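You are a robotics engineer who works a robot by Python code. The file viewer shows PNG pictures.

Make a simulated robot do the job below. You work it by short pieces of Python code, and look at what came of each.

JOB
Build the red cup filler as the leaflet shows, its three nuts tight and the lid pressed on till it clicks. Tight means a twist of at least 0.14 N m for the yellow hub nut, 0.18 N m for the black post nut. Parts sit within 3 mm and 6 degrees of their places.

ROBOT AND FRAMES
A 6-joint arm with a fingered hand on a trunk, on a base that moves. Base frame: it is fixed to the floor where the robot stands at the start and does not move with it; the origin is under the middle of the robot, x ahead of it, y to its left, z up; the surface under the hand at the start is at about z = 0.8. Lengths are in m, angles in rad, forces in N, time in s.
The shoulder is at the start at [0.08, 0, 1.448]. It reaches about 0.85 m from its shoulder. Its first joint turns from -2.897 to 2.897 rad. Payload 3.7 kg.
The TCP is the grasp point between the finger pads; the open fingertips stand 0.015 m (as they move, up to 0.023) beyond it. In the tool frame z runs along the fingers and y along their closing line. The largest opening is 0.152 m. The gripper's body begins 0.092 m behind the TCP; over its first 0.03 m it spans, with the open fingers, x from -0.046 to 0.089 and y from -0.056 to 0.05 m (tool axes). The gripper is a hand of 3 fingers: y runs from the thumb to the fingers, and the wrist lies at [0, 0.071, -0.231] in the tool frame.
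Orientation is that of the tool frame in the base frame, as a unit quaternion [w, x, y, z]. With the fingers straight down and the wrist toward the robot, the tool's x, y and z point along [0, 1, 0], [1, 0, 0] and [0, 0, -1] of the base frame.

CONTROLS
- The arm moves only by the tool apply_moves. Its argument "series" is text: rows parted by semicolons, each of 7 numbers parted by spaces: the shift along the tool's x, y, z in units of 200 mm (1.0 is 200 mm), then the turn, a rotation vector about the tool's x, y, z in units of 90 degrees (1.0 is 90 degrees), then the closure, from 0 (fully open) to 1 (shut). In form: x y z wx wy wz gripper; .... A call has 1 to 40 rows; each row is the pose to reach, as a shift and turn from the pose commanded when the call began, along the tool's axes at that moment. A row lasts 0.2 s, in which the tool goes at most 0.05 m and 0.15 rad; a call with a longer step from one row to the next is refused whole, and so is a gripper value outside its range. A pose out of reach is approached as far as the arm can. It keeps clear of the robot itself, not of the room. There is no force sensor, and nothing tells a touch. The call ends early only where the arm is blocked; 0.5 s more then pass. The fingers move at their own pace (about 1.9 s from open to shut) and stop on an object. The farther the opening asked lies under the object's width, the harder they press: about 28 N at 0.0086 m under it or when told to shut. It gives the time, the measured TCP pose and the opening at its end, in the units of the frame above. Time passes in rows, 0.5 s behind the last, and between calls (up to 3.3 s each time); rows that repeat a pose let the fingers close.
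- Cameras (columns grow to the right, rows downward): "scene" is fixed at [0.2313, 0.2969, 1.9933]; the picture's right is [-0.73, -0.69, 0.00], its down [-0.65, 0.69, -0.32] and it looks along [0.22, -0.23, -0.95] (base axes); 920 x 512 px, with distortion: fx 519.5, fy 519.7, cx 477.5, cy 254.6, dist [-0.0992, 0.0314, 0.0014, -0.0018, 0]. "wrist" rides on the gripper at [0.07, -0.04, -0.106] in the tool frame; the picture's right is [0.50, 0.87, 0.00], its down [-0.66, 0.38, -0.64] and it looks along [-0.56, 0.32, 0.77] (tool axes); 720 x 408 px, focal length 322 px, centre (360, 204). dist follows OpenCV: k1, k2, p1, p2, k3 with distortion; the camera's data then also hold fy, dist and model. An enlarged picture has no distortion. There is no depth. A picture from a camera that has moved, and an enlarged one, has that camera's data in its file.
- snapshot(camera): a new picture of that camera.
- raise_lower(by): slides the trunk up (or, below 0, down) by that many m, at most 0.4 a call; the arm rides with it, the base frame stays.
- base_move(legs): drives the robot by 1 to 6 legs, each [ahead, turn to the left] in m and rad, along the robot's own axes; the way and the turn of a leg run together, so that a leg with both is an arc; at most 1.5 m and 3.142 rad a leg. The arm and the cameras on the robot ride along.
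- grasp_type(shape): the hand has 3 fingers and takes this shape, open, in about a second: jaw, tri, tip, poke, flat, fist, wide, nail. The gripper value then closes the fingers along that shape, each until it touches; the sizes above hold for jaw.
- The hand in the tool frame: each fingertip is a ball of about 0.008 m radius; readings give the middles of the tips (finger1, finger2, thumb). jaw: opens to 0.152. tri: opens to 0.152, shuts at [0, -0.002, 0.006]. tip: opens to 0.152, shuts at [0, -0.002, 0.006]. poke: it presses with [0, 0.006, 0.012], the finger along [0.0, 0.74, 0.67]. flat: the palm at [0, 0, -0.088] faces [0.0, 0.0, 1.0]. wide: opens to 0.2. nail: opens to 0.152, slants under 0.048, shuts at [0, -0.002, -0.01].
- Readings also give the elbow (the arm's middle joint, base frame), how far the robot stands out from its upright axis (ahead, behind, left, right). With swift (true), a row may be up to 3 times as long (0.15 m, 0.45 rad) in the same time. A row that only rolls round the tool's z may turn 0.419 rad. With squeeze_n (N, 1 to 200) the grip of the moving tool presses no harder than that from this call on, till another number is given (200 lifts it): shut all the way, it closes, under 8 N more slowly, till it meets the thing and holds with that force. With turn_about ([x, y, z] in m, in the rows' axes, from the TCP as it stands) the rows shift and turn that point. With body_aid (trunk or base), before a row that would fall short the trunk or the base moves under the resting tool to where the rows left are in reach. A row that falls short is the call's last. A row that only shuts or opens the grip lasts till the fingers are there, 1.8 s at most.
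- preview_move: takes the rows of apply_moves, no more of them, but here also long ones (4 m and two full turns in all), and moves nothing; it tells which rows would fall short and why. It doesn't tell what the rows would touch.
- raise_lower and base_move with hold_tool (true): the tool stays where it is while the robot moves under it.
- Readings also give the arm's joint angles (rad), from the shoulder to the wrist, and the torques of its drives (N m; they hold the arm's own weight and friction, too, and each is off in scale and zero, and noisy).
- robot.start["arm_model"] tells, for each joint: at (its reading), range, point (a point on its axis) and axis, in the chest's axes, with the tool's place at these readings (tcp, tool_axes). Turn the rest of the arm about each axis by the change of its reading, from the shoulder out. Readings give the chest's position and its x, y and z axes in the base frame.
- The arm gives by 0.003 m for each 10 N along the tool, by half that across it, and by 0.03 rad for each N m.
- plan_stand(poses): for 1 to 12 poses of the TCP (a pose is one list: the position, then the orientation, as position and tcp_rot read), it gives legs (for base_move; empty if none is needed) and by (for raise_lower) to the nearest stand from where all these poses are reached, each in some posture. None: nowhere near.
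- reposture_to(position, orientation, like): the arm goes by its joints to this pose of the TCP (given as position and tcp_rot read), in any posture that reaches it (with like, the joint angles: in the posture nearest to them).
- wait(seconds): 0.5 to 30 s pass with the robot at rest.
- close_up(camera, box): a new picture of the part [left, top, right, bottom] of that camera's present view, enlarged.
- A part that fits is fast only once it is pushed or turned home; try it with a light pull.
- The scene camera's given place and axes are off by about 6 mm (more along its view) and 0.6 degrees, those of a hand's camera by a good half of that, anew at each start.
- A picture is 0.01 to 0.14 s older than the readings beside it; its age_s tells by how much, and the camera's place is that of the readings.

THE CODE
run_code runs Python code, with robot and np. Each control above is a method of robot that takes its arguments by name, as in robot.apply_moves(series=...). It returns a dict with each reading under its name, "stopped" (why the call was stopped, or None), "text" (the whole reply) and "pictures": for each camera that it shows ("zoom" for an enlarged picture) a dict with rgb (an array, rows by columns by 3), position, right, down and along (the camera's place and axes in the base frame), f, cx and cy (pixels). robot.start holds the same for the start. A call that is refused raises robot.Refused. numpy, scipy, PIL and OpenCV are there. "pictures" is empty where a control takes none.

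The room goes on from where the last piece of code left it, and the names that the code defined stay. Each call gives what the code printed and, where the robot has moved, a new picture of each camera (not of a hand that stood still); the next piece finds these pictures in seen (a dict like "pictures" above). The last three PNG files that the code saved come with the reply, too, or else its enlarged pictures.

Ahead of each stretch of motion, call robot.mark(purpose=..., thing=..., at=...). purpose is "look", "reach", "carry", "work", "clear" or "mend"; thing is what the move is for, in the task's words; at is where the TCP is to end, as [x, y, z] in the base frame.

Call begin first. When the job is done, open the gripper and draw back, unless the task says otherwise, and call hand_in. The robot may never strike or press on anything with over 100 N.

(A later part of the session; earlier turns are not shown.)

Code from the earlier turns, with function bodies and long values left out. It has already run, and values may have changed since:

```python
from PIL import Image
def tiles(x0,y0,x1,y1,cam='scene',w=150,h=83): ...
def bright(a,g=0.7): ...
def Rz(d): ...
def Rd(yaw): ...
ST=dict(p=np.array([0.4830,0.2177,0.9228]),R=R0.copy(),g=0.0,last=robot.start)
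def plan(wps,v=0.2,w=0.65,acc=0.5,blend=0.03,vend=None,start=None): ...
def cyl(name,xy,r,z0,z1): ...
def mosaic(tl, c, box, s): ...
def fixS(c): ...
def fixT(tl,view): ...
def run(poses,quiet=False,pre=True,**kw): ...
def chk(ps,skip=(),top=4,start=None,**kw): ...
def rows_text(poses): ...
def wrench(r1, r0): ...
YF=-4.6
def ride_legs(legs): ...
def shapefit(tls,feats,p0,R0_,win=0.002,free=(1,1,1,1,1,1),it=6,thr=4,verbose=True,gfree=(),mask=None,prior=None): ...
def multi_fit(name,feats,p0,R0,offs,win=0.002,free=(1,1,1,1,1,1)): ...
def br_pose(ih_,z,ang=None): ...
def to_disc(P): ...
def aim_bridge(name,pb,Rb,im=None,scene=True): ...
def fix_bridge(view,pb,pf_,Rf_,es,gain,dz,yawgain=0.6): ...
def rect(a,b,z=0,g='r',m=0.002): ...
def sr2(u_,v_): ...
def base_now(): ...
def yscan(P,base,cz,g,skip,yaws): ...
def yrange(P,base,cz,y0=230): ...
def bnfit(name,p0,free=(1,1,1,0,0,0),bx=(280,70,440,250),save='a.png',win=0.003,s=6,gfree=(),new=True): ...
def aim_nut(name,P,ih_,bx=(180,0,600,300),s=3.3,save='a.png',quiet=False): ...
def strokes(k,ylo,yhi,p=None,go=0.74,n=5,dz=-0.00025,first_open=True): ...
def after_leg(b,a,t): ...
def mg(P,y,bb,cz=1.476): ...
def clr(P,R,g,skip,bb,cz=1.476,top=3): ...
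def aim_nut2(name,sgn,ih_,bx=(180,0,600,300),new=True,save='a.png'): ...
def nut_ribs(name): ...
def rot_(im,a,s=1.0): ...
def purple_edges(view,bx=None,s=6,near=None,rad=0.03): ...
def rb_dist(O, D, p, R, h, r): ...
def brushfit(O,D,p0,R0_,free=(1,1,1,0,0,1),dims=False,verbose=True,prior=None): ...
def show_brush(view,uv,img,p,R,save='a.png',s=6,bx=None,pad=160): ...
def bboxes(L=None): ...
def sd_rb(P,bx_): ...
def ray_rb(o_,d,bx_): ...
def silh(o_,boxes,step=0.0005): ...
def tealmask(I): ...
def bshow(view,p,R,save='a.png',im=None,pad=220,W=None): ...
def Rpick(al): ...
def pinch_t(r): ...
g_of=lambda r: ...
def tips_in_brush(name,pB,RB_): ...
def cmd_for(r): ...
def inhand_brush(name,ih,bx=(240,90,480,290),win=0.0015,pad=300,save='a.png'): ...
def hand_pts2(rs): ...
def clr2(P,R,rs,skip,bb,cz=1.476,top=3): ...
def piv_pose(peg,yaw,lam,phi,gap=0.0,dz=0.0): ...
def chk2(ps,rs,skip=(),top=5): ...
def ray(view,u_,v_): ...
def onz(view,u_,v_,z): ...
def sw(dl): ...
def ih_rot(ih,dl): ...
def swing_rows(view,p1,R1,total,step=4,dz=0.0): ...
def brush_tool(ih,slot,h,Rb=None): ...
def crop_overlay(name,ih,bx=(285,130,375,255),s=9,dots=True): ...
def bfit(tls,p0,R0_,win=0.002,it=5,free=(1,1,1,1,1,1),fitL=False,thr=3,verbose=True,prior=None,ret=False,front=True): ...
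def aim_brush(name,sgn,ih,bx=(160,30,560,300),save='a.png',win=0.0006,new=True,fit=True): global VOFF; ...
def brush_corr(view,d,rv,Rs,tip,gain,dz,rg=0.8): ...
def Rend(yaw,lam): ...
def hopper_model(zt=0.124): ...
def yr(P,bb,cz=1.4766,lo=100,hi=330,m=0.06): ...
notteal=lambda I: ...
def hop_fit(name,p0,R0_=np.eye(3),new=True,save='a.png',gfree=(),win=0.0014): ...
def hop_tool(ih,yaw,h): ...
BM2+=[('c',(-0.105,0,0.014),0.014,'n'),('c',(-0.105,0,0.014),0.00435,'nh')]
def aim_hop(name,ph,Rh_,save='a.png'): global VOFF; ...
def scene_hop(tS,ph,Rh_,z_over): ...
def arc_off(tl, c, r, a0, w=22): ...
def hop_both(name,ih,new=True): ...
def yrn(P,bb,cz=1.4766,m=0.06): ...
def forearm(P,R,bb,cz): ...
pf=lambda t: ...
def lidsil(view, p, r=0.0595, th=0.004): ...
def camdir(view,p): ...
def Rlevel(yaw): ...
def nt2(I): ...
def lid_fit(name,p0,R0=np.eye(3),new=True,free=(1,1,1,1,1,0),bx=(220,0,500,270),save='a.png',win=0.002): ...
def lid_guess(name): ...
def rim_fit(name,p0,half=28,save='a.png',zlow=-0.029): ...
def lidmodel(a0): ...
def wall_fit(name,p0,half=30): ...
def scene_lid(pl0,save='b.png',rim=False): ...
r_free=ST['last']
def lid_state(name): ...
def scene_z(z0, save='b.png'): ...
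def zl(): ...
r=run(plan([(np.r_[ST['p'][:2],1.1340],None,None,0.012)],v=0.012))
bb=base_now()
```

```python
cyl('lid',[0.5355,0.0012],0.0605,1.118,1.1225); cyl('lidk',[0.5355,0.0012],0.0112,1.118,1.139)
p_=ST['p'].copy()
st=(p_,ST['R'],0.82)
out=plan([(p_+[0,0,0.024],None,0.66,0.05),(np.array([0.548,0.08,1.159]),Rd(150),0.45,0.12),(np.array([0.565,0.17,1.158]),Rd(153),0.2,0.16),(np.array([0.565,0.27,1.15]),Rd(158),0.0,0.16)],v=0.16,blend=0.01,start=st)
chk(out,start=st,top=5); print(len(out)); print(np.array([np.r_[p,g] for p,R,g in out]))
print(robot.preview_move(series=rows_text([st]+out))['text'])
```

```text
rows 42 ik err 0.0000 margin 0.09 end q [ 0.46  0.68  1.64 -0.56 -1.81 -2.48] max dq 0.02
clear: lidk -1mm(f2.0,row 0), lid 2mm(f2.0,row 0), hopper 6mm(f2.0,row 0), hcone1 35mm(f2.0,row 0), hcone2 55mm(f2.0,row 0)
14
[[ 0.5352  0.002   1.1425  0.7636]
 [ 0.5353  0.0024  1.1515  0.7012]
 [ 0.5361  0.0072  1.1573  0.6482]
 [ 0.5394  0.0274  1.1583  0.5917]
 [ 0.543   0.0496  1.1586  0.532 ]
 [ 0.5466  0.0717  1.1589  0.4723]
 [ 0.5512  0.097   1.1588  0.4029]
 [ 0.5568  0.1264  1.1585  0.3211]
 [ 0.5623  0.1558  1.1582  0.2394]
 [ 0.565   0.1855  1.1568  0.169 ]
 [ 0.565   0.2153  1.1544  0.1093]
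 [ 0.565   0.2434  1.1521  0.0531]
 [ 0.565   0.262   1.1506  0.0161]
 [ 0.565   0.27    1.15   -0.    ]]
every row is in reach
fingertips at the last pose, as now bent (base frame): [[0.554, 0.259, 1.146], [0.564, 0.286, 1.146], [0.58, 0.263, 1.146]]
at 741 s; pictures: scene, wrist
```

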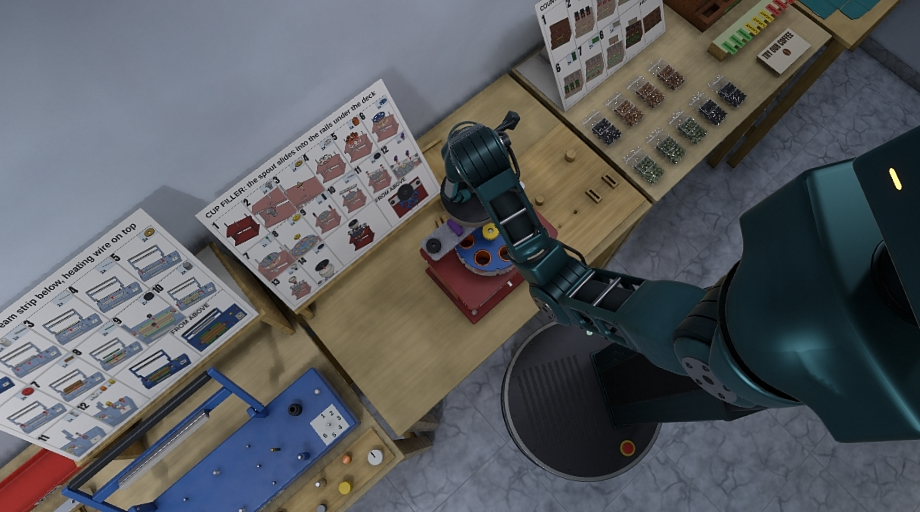

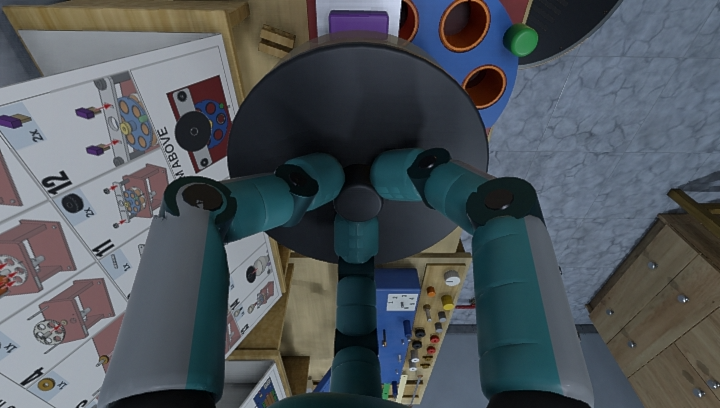

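```python
robot.mark(purpose='clear',thing='black lid',at=[0.565,0.27,1.15])
st=(p_,ST['R'],0.79)
out=plan([(p_+[0,0,0.024],None,0.66,0.05),(np.array([0.548,0.08,1.159]),Rd(150),0.45,0.12),(np.array([0.565,0.17,1.158]),Rd(153),0.2,0.16),(np.array([0.565,0.27,1.15]),Rd(158),0.0,0.16)],v=0.16,blend=0.01,start=st)
out=[(p,R,float(np.clip(g,0,1))) for p,R,g in out]
r=run([st]+out); print(r['fingertips'],r['width']); zl()
tS=fixT(tiles(400,150,570,330),'S'); cS=fixS(robot.snapshot(camera='scene')['pictures']['scene'])
Image.fromarray(bright(mosaic(tS,cS,(405,150,570,325),6),0.7)).save('a.png')
```

```text
t 744.7 pos [0.5668 0.2707 1.149 ] err mm [ 1.8  0.7 -1. ] rot err deg [-0.26  0.38  0.4 ] w 0.1417 stopped None
[[0.0712, 0.0409, 0.0054], [-0.0711, 0.0402, 0.0067], [-0.0002, -0.0821, 0.0063]] 0.1417
hopper [535.27   1.21] lid [535.29   1.12] disc top over rim 4.46 mm, across -0.05
at 745 s; pictures: scene, wrist, a.png
```

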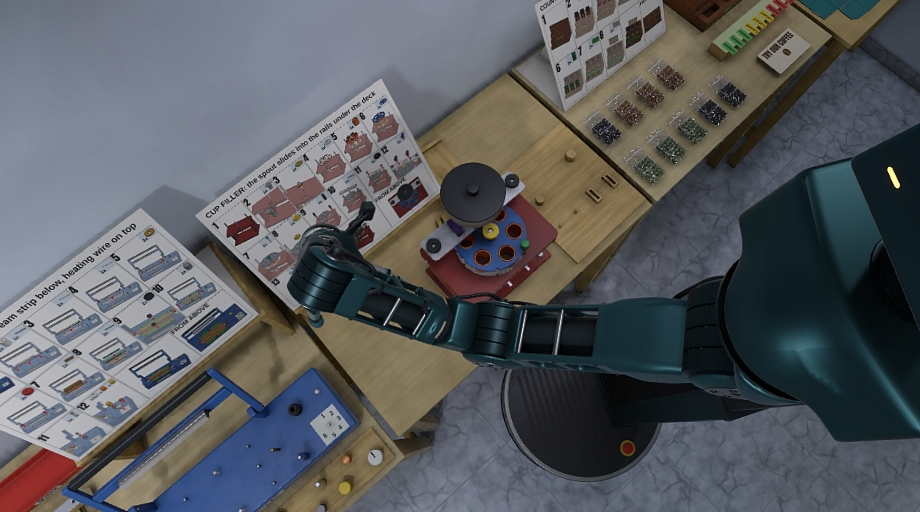

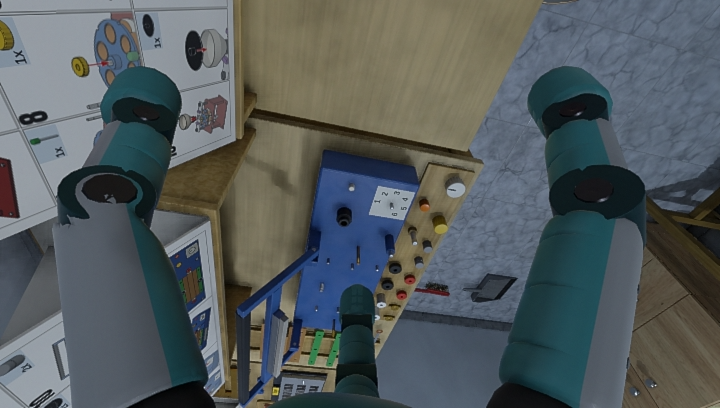

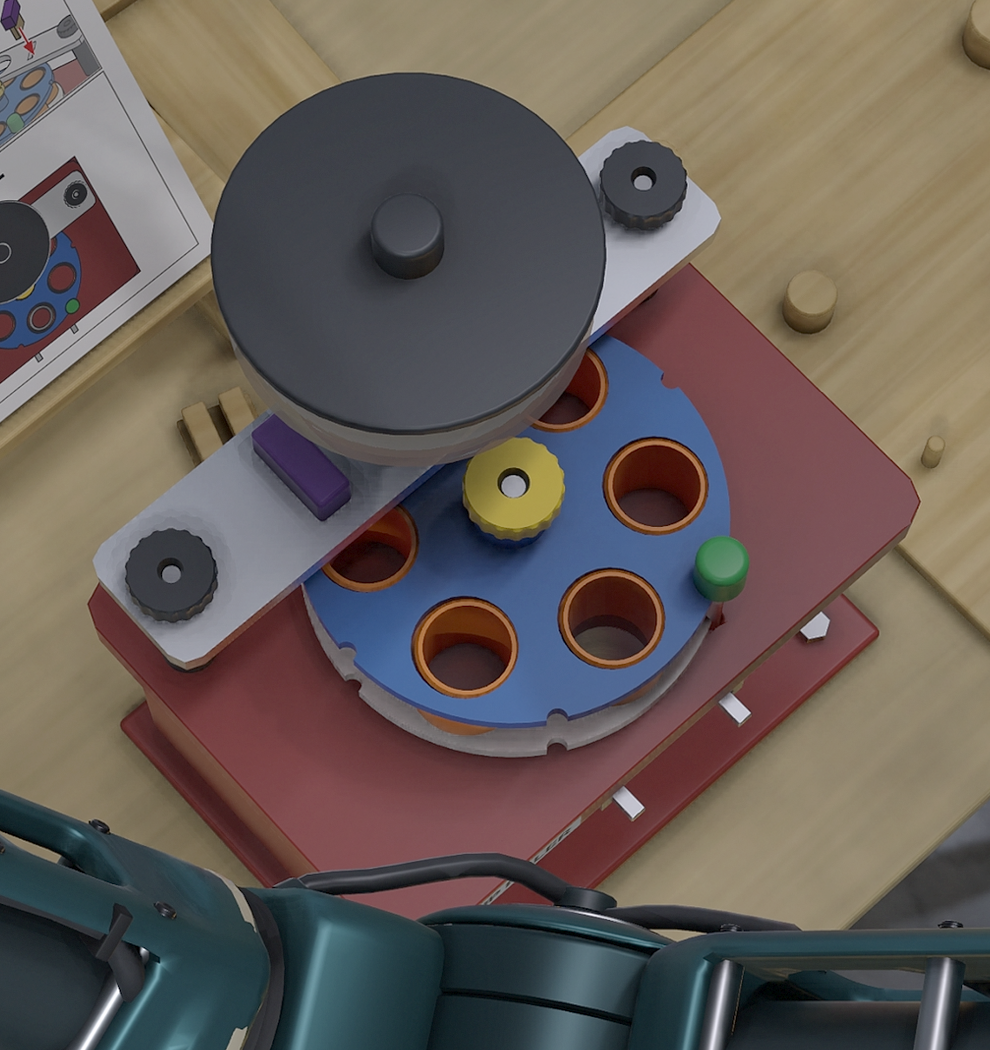

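```python
a=robot.start['pictures']['scene']['rgb']; b=robot.snapshot(camera='scene')['pictures']['scene']['rgb']
Image.fromarray(np.vstack([a,b])).resize((1380,1536),Image.LANCZOS).save('a.png')
z=robot.close_up(camera='scene',box=[355,160,455,235])['pictures']['zoom']['rgb']; Image.fromarray(bright(z,0.8)).save('b.png')
tS=fixT(tiles(410,150,560,260),'S')
pb_,Rb_=shapefit([tS],BM2,np.array([0.5361,0.0012,1.0148]),Rz(YF+90),win=0.001,free=(1,1,0,0,0,1),it=5,thr=2.5)
a0=135.7
Ml=[('c',(0,0,-0.0038),0.0598,'n',np.arange(a0-75,a0+75,1.0)),('c',(0,0,-0.001),0.060,'s',np.arange(a0+100,a0+260,1.0))]
pl_,_=shapefit([tS],Ml,np.array([0.5353,0.0012,1.1224]),np.eye(3),win=0.001,free=(1,1,0,0,0,0),it=5,thr=3)
print('lid - plate centre mm',((pl_-pb_)*1000).round(2))
```

```text
edges 540 inl 0.87 p [0.5361 0.0012 1.0148] tilt [0. 0.] ang 85.09 {}
edges 310 inl 0.99 p [0.5353 0.0012 1.1224] tilt [0. 0.] ang 0.00 {}
lid - plate centre mm [ -0.77   0.02 107.6 ]
at 745 s; pictures: a.png, b.png
```

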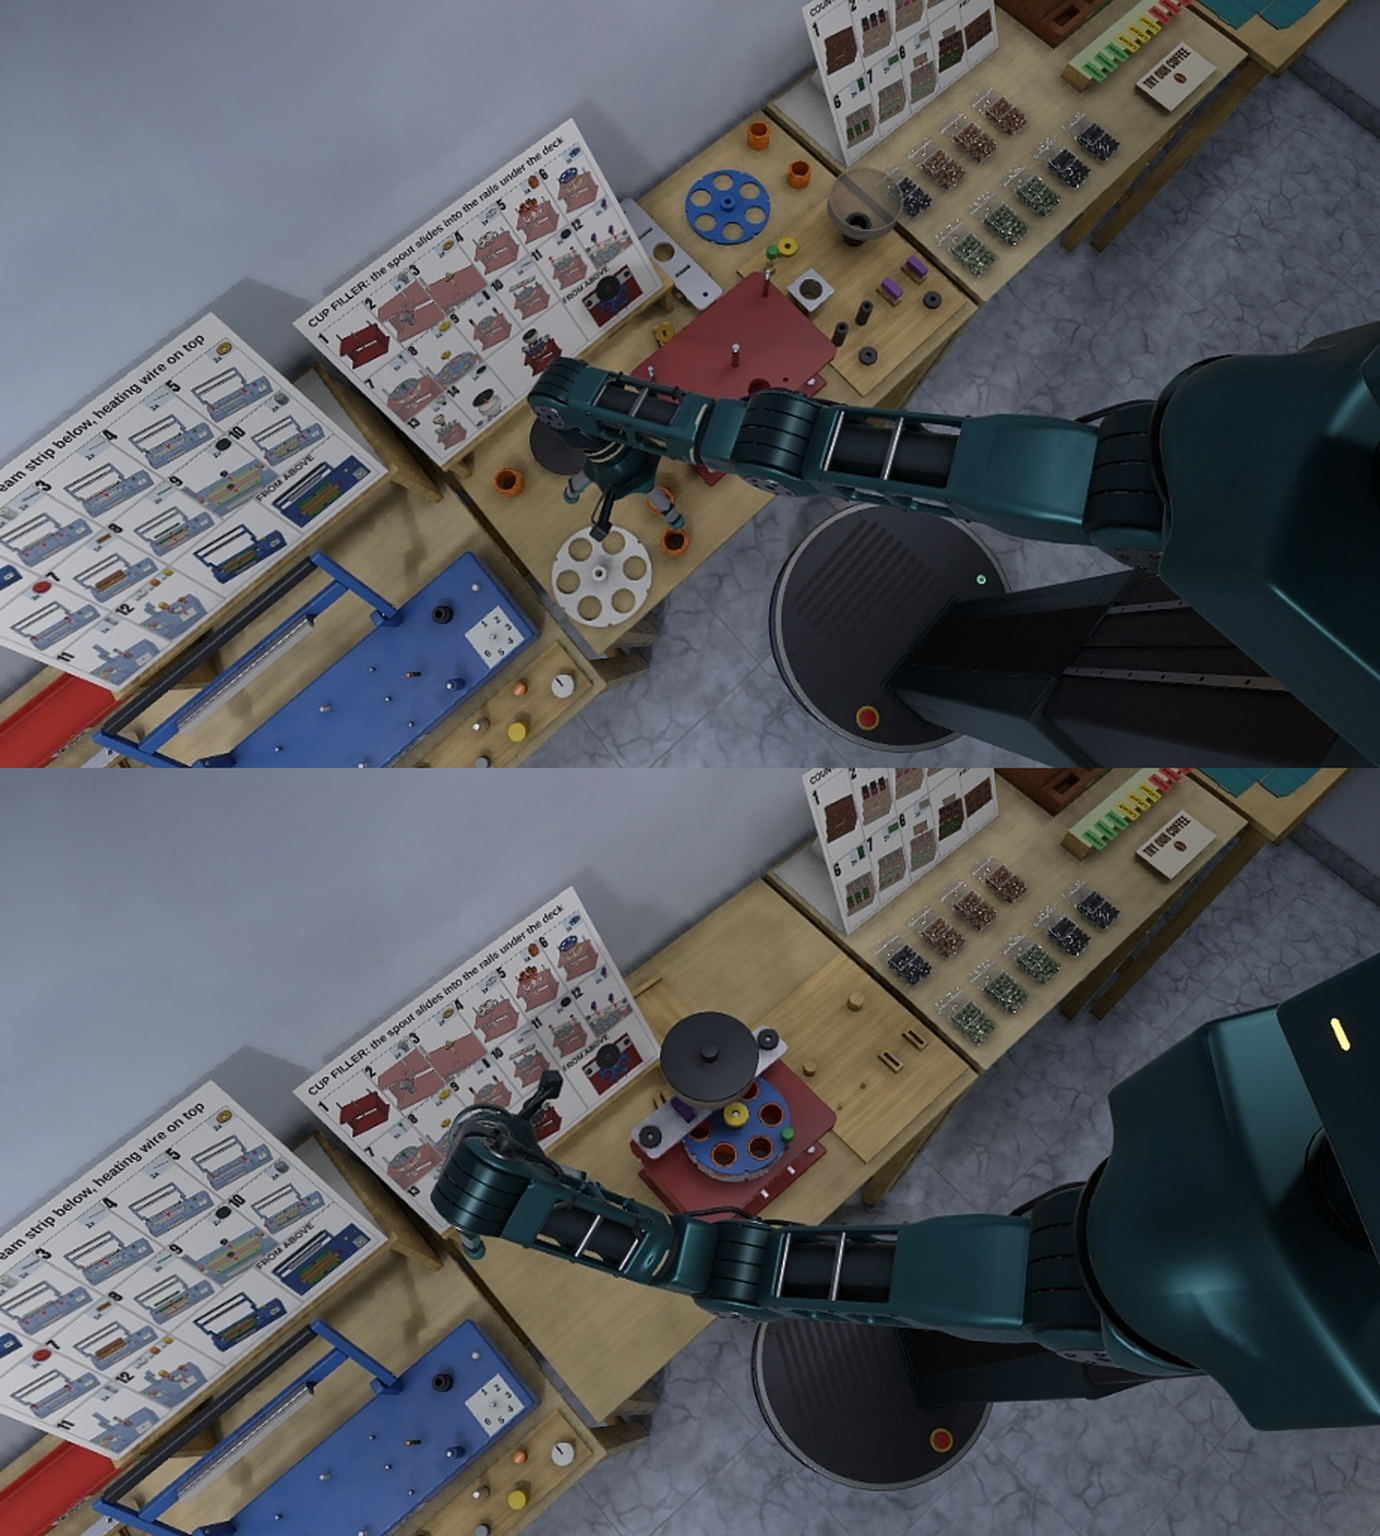

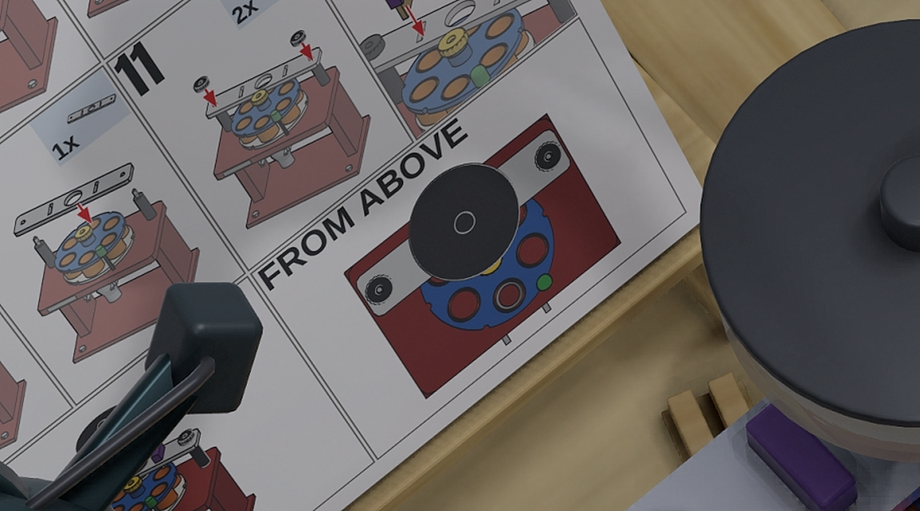

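Request:
hand_in()

```text
Handed in.
```

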